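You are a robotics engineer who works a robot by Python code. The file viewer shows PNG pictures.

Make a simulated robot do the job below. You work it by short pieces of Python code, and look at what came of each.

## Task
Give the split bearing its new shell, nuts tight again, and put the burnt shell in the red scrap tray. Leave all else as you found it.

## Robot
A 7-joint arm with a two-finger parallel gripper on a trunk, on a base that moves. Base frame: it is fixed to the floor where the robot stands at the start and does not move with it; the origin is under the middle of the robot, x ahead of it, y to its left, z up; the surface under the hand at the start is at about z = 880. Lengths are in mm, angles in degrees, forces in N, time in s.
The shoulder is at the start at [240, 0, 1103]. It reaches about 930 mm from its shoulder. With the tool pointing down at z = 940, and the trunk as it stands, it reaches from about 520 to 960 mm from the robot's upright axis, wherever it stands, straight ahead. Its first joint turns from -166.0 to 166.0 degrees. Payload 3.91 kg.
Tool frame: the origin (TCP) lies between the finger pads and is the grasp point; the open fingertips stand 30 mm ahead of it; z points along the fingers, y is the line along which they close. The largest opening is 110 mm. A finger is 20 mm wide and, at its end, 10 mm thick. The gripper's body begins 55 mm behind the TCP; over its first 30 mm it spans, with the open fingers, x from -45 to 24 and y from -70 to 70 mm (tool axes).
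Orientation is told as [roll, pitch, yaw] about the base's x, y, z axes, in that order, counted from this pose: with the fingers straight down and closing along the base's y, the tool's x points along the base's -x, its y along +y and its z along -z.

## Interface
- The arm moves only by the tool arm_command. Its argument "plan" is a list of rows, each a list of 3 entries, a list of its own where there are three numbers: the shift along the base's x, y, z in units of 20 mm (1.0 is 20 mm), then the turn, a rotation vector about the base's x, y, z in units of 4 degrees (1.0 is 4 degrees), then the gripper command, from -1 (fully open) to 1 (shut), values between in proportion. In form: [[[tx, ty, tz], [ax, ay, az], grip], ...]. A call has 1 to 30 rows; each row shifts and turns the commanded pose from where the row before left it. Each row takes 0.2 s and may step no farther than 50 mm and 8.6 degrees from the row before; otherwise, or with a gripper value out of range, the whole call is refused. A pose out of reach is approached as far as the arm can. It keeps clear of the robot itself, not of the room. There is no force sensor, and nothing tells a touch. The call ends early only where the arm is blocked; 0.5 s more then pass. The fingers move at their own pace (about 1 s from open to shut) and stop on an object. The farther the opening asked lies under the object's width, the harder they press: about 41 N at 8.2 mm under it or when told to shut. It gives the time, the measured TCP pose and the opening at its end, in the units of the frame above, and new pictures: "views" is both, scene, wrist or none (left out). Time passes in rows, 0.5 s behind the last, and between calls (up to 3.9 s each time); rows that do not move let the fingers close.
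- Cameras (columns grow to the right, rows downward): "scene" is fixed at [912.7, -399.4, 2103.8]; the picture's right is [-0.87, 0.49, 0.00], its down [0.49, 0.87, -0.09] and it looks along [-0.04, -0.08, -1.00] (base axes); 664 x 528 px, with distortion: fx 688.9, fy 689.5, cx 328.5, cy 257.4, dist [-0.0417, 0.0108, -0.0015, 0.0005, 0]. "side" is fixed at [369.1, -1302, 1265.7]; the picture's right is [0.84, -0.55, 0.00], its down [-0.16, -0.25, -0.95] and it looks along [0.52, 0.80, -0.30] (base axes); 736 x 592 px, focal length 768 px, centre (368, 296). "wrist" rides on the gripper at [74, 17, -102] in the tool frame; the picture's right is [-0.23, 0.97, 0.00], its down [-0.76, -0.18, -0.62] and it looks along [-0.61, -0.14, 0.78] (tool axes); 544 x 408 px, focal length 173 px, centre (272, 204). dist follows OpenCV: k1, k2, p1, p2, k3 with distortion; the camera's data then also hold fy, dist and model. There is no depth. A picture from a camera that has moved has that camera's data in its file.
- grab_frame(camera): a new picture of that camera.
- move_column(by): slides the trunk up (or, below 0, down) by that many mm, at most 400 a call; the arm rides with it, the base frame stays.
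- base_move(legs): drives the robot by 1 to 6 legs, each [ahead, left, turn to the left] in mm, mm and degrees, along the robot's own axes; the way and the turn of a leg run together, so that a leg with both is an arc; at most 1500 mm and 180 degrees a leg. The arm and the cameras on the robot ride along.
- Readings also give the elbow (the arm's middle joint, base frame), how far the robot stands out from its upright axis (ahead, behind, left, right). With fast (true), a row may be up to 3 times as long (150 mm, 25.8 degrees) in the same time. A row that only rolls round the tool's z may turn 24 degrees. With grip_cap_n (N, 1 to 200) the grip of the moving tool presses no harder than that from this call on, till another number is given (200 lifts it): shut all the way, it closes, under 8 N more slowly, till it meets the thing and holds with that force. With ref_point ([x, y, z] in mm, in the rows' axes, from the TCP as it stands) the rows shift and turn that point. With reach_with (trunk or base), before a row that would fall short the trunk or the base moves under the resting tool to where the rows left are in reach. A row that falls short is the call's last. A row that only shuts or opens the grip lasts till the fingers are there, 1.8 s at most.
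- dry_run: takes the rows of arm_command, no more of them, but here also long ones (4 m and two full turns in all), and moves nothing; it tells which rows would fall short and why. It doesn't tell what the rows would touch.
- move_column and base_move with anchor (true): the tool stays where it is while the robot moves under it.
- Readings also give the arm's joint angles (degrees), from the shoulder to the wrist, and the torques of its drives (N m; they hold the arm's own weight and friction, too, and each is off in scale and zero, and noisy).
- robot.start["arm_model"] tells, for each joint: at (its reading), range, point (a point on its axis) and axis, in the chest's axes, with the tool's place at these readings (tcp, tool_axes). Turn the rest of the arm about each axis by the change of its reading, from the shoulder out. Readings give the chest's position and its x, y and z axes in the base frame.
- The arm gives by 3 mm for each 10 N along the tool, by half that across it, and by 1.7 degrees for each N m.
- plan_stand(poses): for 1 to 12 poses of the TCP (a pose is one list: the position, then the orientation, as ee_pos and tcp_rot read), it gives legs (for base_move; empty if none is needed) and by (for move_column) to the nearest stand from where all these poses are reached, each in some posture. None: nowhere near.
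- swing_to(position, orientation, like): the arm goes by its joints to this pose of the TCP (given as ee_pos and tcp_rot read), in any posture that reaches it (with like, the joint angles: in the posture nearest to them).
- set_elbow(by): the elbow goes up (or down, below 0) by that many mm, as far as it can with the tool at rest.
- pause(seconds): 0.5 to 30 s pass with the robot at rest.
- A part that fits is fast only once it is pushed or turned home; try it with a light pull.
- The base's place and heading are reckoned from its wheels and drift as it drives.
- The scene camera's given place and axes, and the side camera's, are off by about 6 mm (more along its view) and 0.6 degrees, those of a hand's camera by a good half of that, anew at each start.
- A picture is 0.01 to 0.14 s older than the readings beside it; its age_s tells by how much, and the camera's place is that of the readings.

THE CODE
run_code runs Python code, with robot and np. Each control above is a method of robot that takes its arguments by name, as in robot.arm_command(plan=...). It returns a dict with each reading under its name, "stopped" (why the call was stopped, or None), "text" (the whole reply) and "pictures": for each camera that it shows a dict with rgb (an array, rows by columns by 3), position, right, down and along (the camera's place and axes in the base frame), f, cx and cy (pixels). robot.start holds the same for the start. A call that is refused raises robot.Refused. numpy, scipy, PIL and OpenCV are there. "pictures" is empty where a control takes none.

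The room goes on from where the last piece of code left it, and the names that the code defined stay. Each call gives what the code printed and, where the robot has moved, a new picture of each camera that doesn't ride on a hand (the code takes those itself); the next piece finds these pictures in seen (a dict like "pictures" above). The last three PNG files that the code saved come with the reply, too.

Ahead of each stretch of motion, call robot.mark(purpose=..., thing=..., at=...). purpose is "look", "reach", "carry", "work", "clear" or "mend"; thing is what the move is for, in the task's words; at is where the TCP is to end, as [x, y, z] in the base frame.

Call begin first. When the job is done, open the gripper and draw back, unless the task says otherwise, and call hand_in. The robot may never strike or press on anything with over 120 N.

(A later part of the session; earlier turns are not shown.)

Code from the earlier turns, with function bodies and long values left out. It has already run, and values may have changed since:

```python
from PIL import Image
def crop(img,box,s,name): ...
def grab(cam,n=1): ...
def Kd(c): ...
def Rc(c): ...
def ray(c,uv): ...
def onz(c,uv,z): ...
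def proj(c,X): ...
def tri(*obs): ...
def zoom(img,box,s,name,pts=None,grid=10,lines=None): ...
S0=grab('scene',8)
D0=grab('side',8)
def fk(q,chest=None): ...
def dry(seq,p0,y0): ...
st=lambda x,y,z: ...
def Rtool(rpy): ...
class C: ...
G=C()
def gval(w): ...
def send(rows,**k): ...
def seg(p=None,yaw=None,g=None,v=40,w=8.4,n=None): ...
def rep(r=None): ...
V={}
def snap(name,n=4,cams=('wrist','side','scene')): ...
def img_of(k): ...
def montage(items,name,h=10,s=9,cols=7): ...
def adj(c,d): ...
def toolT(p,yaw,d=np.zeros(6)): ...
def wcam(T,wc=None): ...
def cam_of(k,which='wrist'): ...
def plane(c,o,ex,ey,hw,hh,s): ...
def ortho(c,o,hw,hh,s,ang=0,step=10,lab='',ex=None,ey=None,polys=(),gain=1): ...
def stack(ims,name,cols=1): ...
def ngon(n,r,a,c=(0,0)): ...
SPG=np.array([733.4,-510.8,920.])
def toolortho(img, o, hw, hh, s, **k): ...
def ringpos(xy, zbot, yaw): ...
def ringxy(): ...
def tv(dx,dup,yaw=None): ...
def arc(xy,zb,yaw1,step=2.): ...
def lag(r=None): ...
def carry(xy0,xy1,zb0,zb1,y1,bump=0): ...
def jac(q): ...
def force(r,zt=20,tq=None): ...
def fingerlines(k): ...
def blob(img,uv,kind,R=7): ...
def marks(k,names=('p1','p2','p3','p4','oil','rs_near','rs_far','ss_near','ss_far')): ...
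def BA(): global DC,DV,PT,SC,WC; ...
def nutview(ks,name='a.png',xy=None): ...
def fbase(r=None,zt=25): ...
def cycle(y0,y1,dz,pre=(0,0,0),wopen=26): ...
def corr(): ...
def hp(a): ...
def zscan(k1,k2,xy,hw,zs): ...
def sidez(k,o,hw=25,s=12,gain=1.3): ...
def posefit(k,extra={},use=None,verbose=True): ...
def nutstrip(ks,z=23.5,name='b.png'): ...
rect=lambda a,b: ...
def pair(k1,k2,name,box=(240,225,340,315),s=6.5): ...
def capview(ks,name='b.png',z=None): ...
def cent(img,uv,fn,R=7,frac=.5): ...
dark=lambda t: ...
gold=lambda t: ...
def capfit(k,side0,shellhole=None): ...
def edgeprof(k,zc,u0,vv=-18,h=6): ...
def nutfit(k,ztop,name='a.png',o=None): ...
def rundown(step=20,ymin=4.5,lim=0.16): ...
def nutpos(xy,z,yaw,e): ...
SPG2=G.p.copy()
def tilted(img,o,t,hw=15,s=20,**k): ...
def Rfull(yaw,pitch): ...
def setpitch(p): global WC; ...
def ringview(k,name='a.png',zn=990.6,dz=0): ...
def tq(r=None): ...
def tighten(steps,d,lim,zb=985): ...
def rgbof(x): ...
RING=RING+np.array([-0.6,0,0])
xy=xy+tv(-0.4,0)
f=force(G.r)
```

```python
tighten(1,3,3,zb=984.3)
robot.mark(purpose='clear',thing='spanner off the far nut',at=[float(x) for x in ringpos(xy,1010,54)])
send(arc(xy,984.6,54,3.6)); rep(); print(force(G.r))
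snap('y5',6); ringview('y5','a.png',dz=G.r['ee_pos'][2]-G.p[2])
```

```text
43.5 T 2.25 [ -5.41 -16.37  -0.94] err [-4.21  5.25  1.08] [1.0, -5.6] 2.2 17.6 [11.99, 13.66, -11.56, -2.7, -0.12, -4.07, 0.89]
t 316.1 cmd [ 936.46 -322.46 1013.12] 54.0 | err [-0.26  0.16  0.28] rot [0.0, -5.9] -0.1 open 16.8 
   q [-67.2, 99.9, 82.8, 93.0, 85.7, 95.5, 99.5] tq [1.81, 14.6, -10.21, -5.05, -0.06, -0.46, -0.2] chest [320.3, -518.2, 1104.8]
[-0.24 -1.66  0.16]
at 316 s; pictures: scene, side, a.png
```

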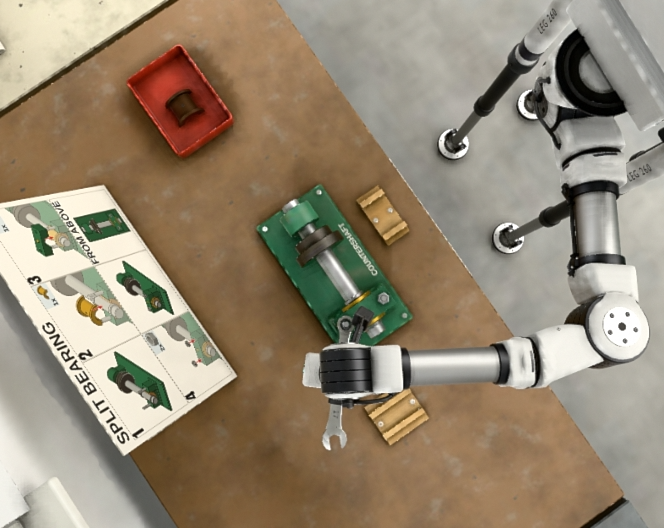

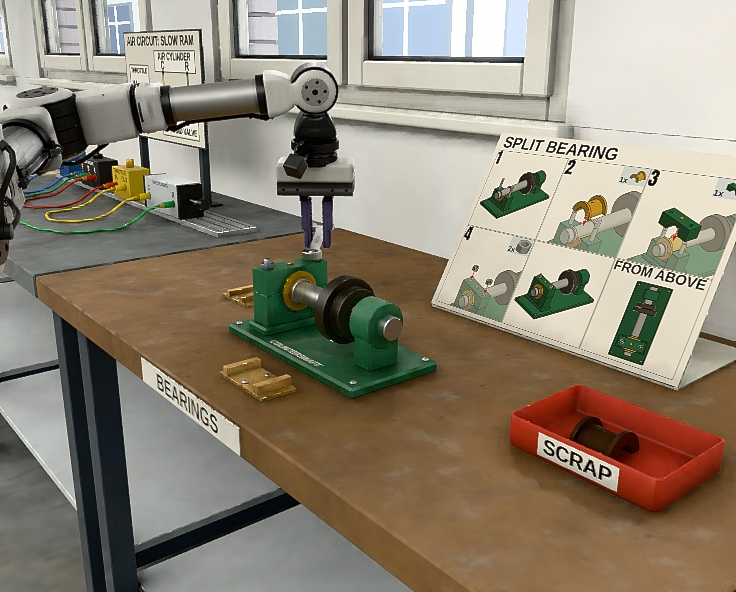

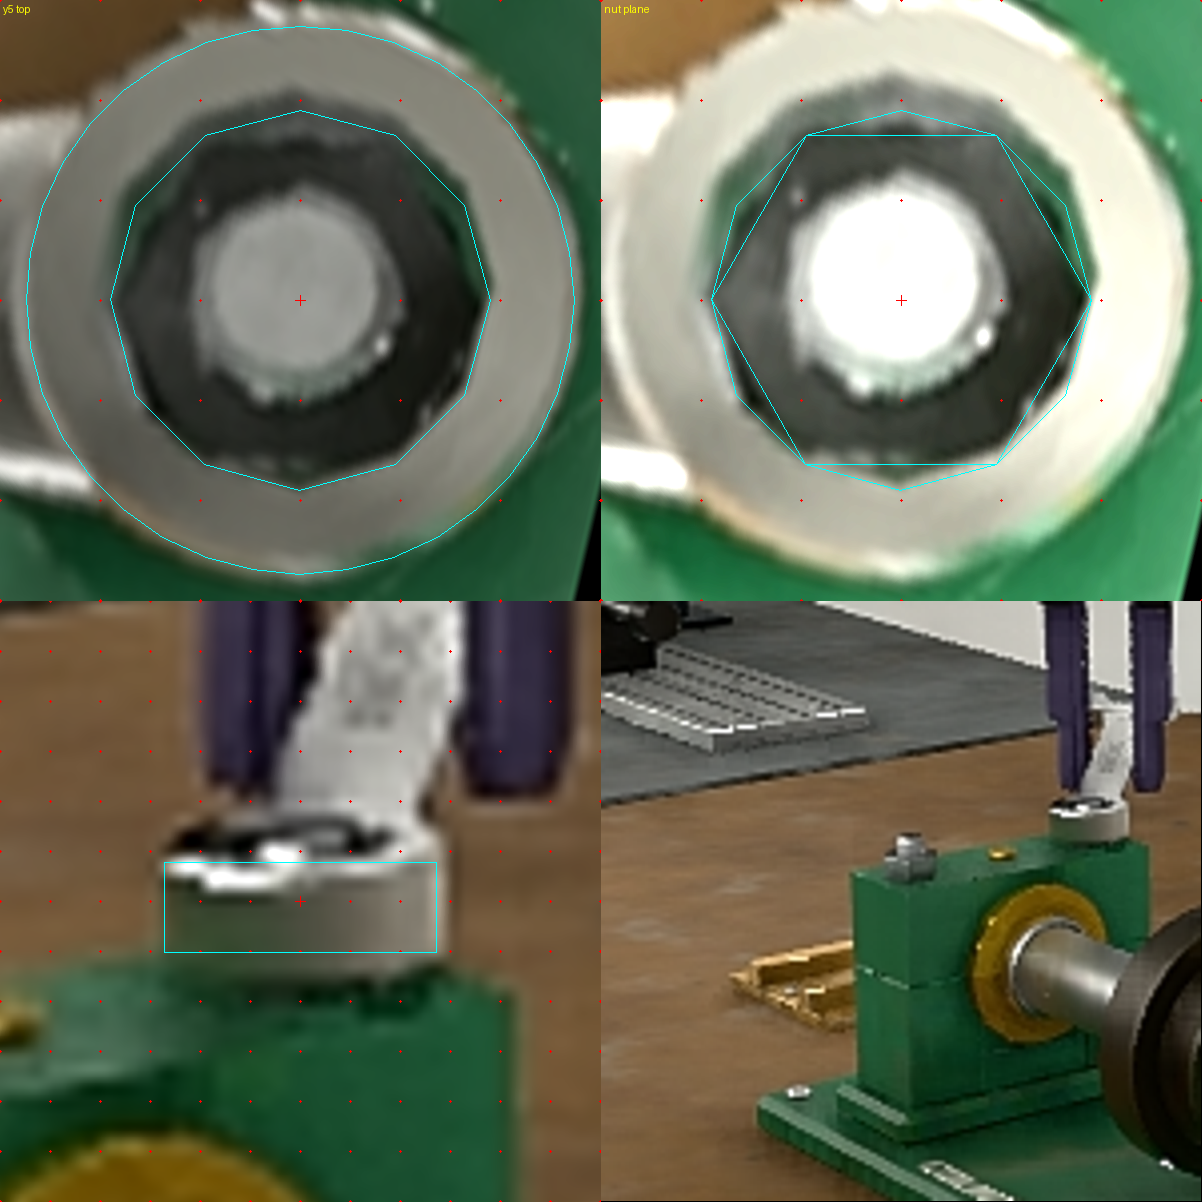

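```python
print(SPG,SPG2,RING)
RXY=np.array([726.,-429.])
pend=ringpos(RXY,893,275.2); print(pend)
robot.mark(purpose='carry',thing='spanner back to its rest',at=[float(x) for x in pend])
sv=(G.p.copy(),G.yaw)
rows=seg(ringpos(xy,992,54),n=2)+seg(ringpos(xy,1010,54),n=1)
p0=G.p.copy(); y0=G.yaw; n=27
ss=lambda t:(lambda u:u*u*(3-2*u))(min(max(t,0),1))
for i in range(1,n+1):
    t=i/n; u=min(1,t/0.92)
    p=np.r_[p0[:2]+(pend[:2]-p0[:2])*u, p0[2]+6*ss(t/0.2)-(p0[2]+6-985)*ss((t-0.78)/0.44)*2]
    rows+=seg(p,y0+(275.2-y0)*t,n=1)
    if i>19: print(i,G.p,round(G.yaw,1))
rows2=seg(pend+[0,0,28],n=2)+seg(pend+[0,0,6],n=2)
print(len(rows),robot.dry_run(plan=rows)['text'][:200])
send(rows+rows2); rep(); print(force(G.r))
snap('z0',6)
a=V['z0']
stack([Image.fromarray(np.asarray(D0['rgb']).astype('uint8')).crop((160,290,360,440)).resize((800,600),Image.BICUBIC),Image.fromarray(a['side']['rgb']).crop((160,290,360,440)).resize((800,600),Image.BICUBIC),
 Image.fromarray(a['wrist']['rgb']).resize((800,600),Image.BICUBIC),Image.fromarray(V['w0']['wrist']['rgb']).resize((800,600),Image.BICUBIC)],'a.png',2)
```

```text
[ 733.4 -510.8  920. ] [ 732.91 -511.51  920.  ] [79.9   0.3  19.52]
[ 732.94 -508.6   921.52]
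20 [ 772.6  -472.33 1044.52] 217.9
21 [ 764.4  -479.82 1044.52] 226.0
22 [ 756.21 -487.32 1042.4 ] 234.2
23 [ 748.02 -494.81 1036.03] 242.4
24 [ 739.82 -502.3  1026.26] 250.6
25 [ 732.94 -508.6  1013.93] 258.8
26 [ 732.94 -508.6   999.89] 267.0
27 [ 732.94 -508.6   985.  ] 275.2
30 every row is in reach
t 323.6 cmd [ 732.94 -508.6   927.52] 275.2 | err [ 0.66  0.3  -0.32] rot [-0.1, -6.1] -0.2 open 16.8 
   q [-76.3, 109.2, 91.5, 139.6, 75.6, 69.0, -155.8] tq [0.93, 9.0, -7.01, -5.79, -0.31, -0.24, 0.05] chest [319.7, -517.9, 1103.5]
[-1.1  -0.88 -0.09]
at 324 s; pictures: scene, side, a.png
```

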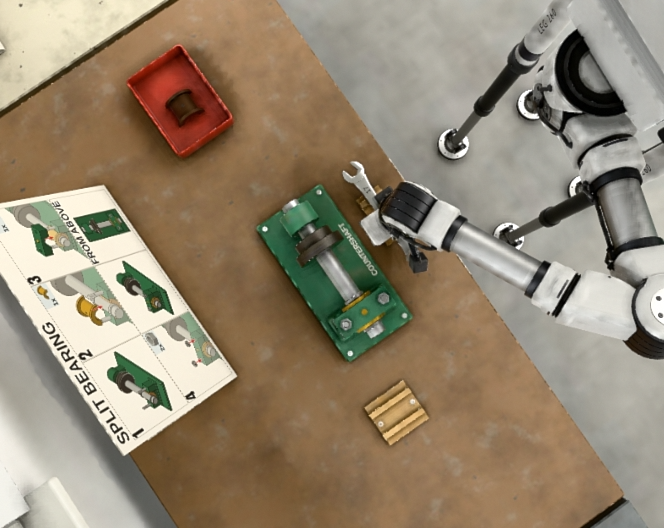

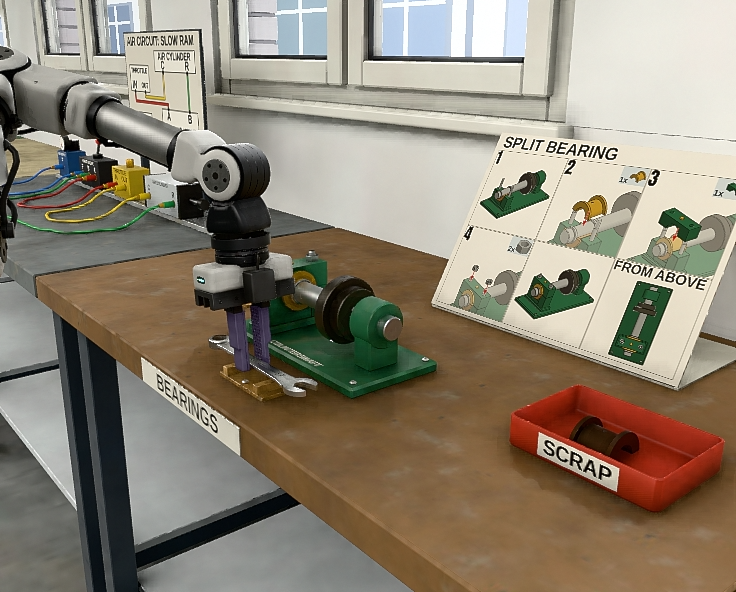

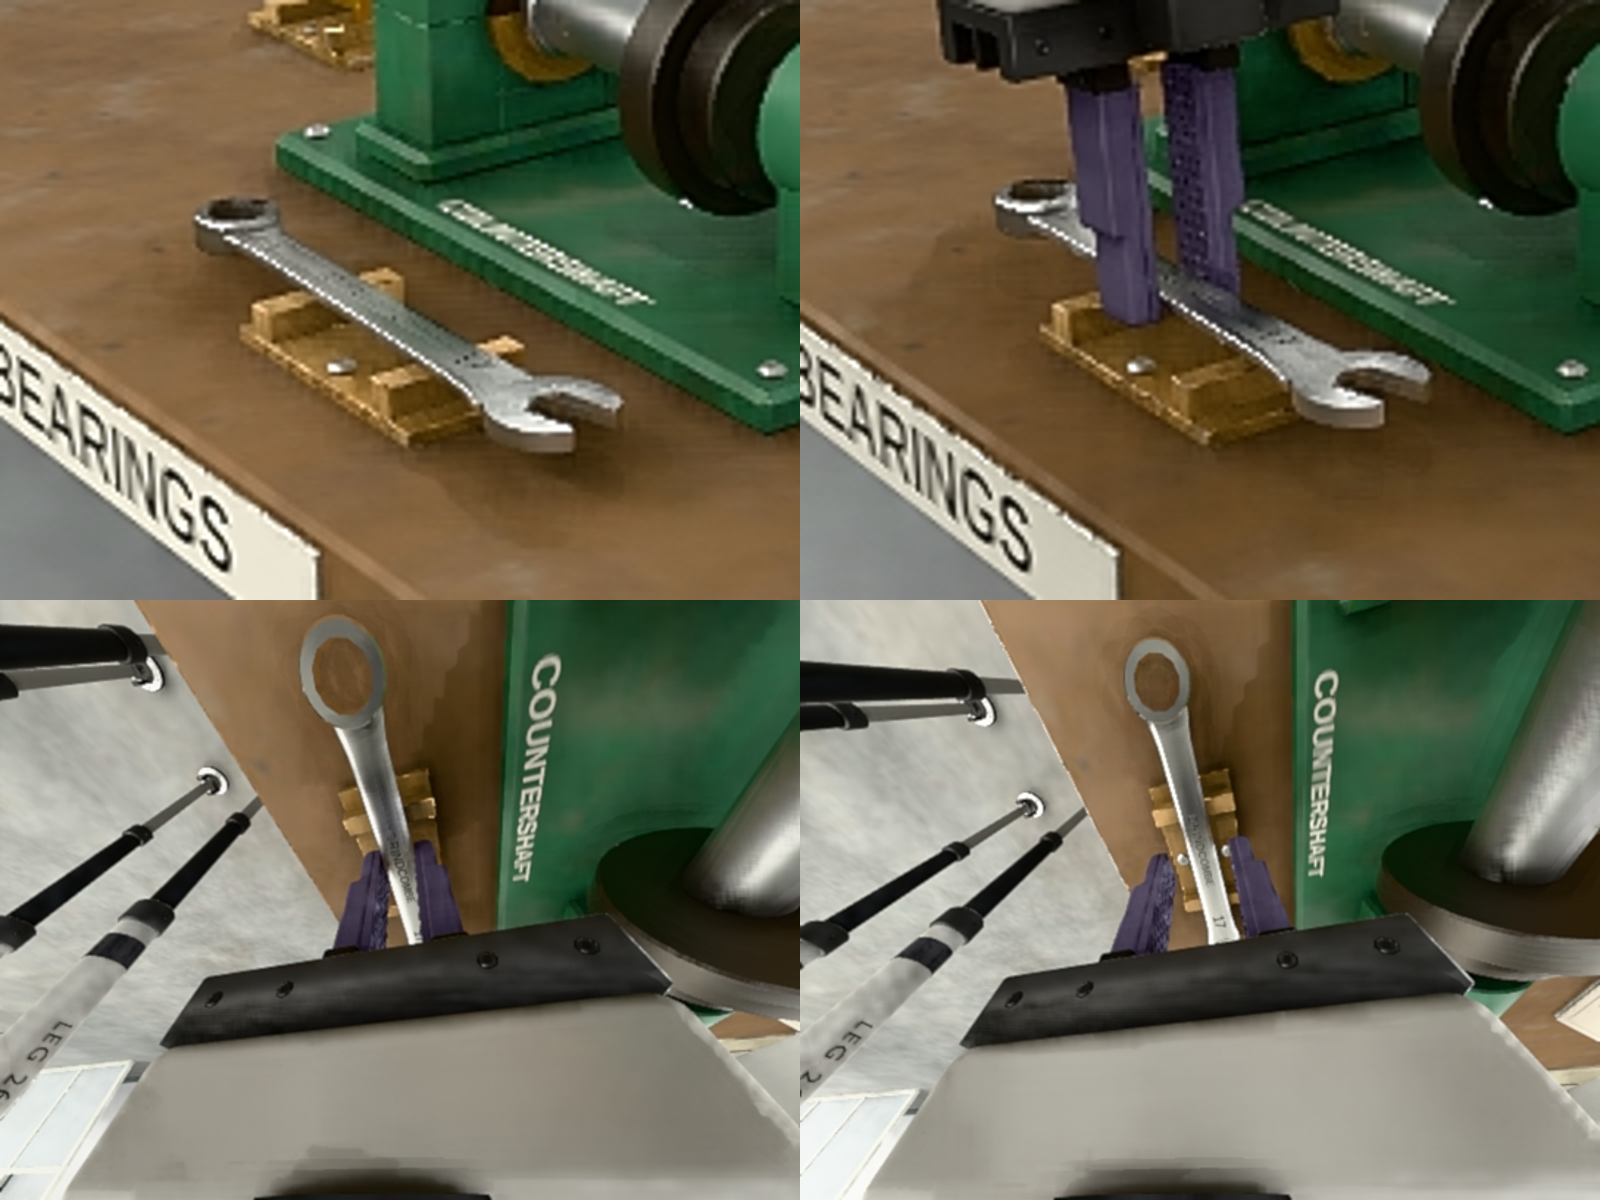

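```python
send(seg(pend+[-0.5,0,-0.3],n=2)); rep(); print(force(G.r))
pf=np.array([690.,-500.,1090.])
robot.mark(purpose='clear',thing='spanner',at=[float(x) for x in pf])
rows=seg(g=32,n=1)+seg(G.p+[0,0,14],n=1)+seg(G.p+[0,0,30],n=1)
send(rows[:1]); 
snap('z1',3)
rest=rows[1:]+seg(G.p+(pf-G.p)*0.4,g=60,n=2)+seg(pf,g=110,n=3)
print(robot.dry_run(plan=rest)['text'][:200])
send(rest); rep()
snap('z2',8); a=V['z2']
def cr(im,b,s): return Image.fromarray(np.asarray(im).astype('uint8')).crop(b).resize(s,Image.BICUBIC)
stack([cr(D0['rgb'],(190,230,450,425),(800,600)),cr(a['side']['rgb'],(190,230,450,425),(800,600)),cr(S0['rgb'],(230,150,470,450),(800,1000)).resize((480,600)),cr(a['scene']['rgb'],(230,150,470,450),(800,1000)).resize((480,600))],'a.png',2)
cr(a['wrist']['rgb'],(0,0,544,408),(1088,816)).save('b.png')
```

```text
t 324.3 cmd [ 732.44 -508.6   921.22] 275.2 | err [ 1.46 -0.4   1.48] rot [0.0, -6.1] -0.3 open 16.8 
   q [-76.0, 109.0, 92.4, 139.7, 76.6, 68.5, -156.0] tq [1.32, 8.34, -7.31, -4.44, -0.1, -0.35, 0.03] chest [319.7, -517.9, 1103.5]
[-1.12  0.24 -0.07]
every row is in reach
t 327.0 cmd [ 690. -500. 1090.] 275.2 | err [1.5 0.9 3.2] rot [0.0, -6.1] -0.2 open 110.0 
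   q [-86.2, 111.3, 59.2, 136.0, 50.5, 88.6, -152.3] tq [0.52, 7.01, -5.75, -9.1, -0.13, -0.22, 0.04] chest [319.6, -517.9, 1103.4]
at 327 s; pictures: scene, side, a.png, b.png
```

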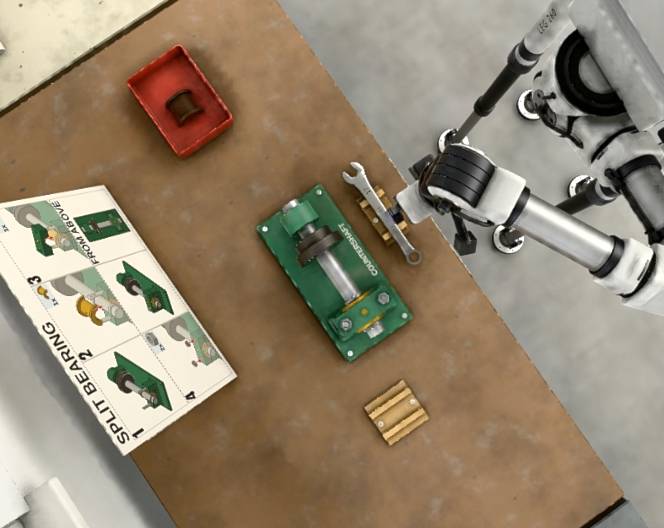

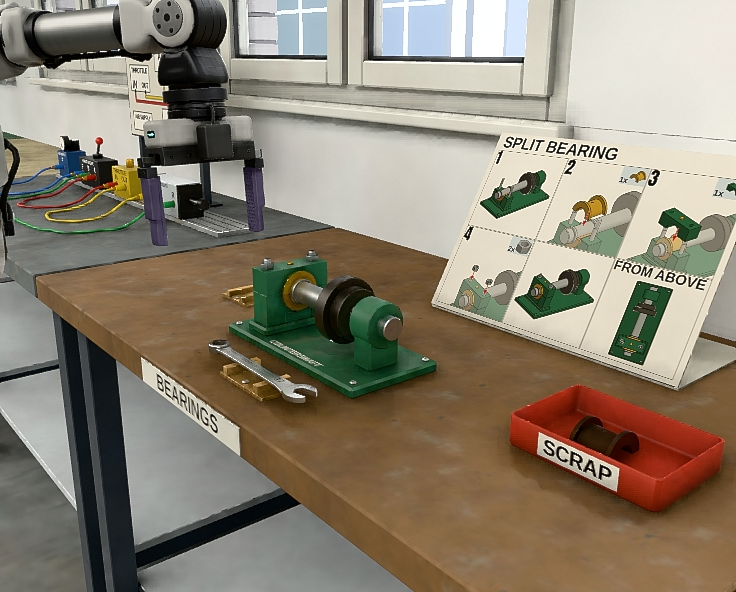

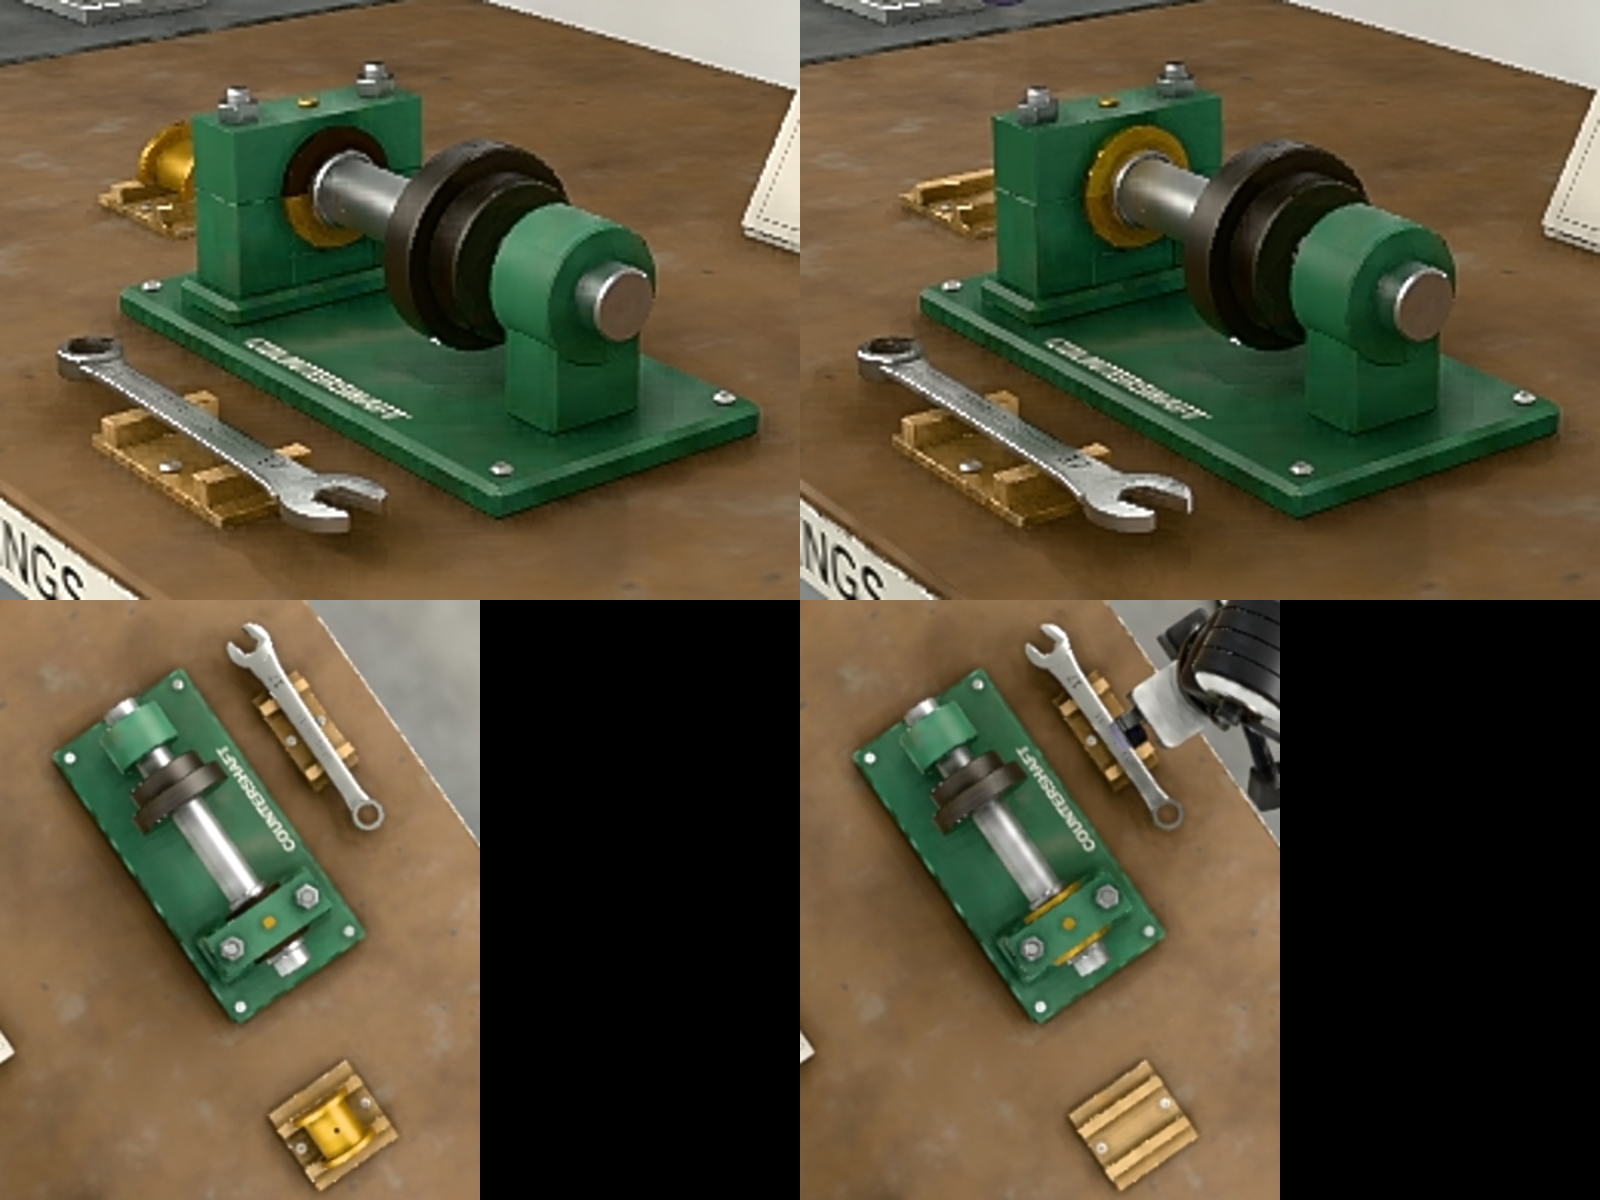

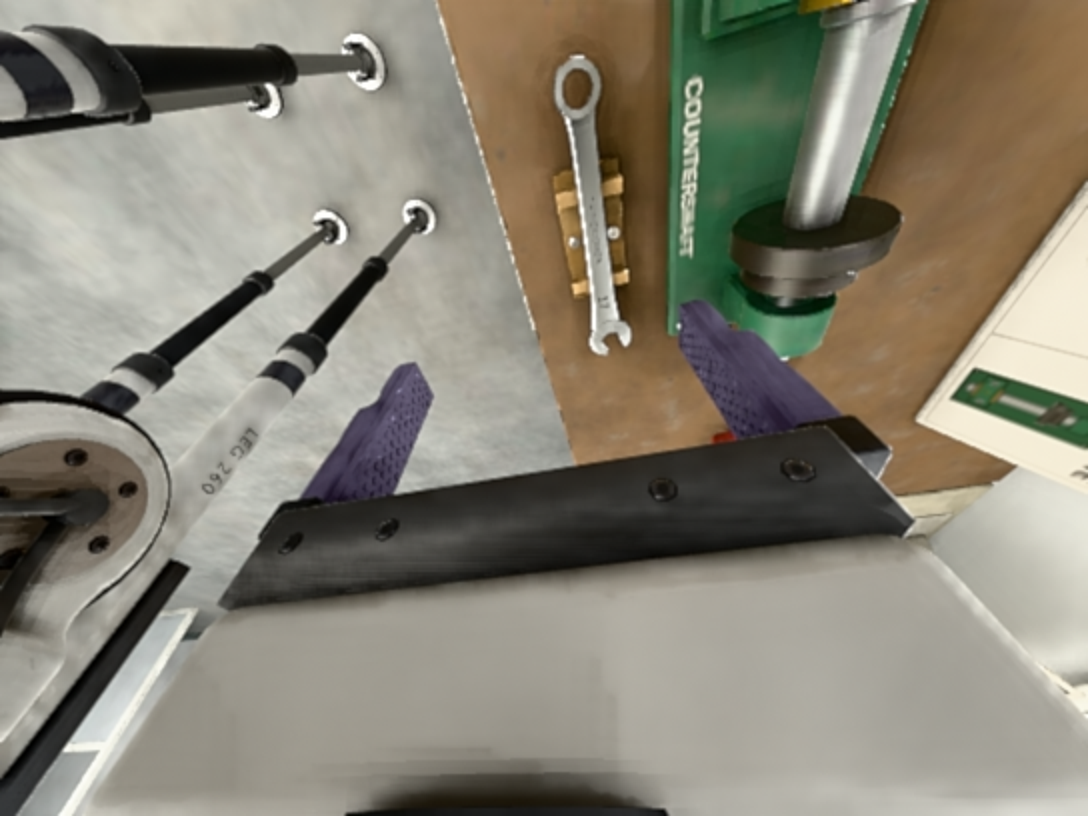

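```python
a=V['z2']
stack([cr(S0['rgb'],(0,0,664,528),(664,528)),cr(a['scene']['rgb'],(0,0,664,528),(664,528)),cr(D0['rgb'],(0,0,736,592),(664,528)),cr(a['side']['rgb'],(0,0,736,592),(664,528))],'a.png',2)
stack([cr(D0['rgb'],(243,243,338,338),(665,665)),cr(a['side']['rgb'],(243,243,338,338),(665,665))],'b.png',2)
```

```text
at 327 s; pictures: a.png, b.png
```

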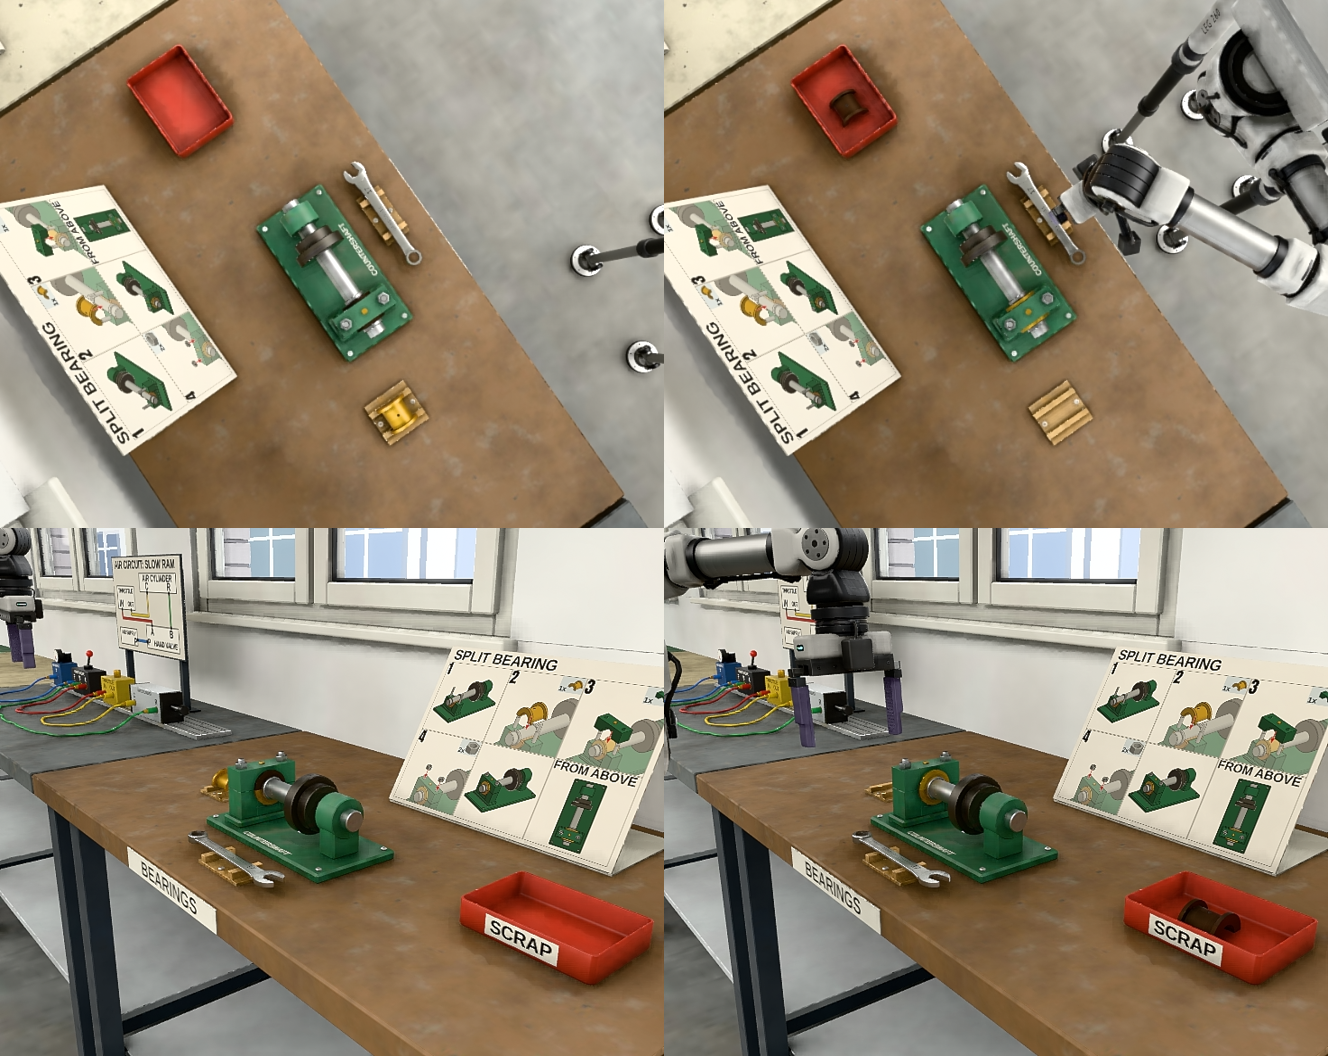

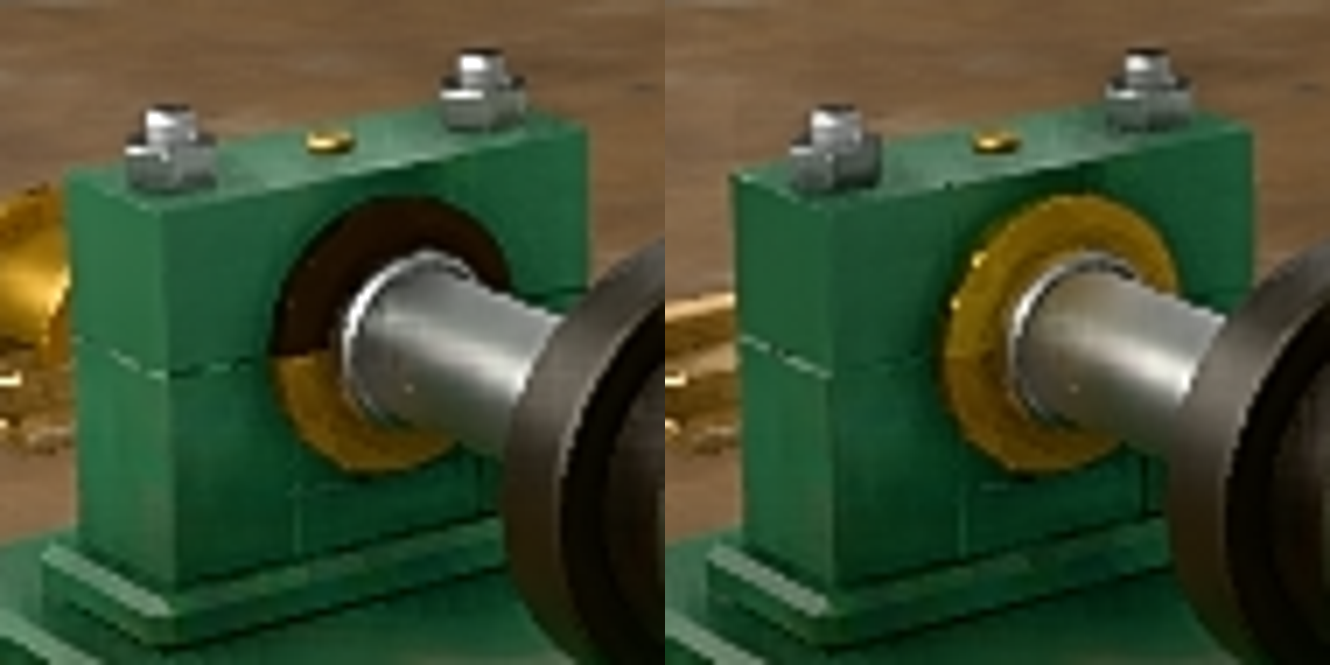

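Request:
hand_in()

```text
Handed in.
```

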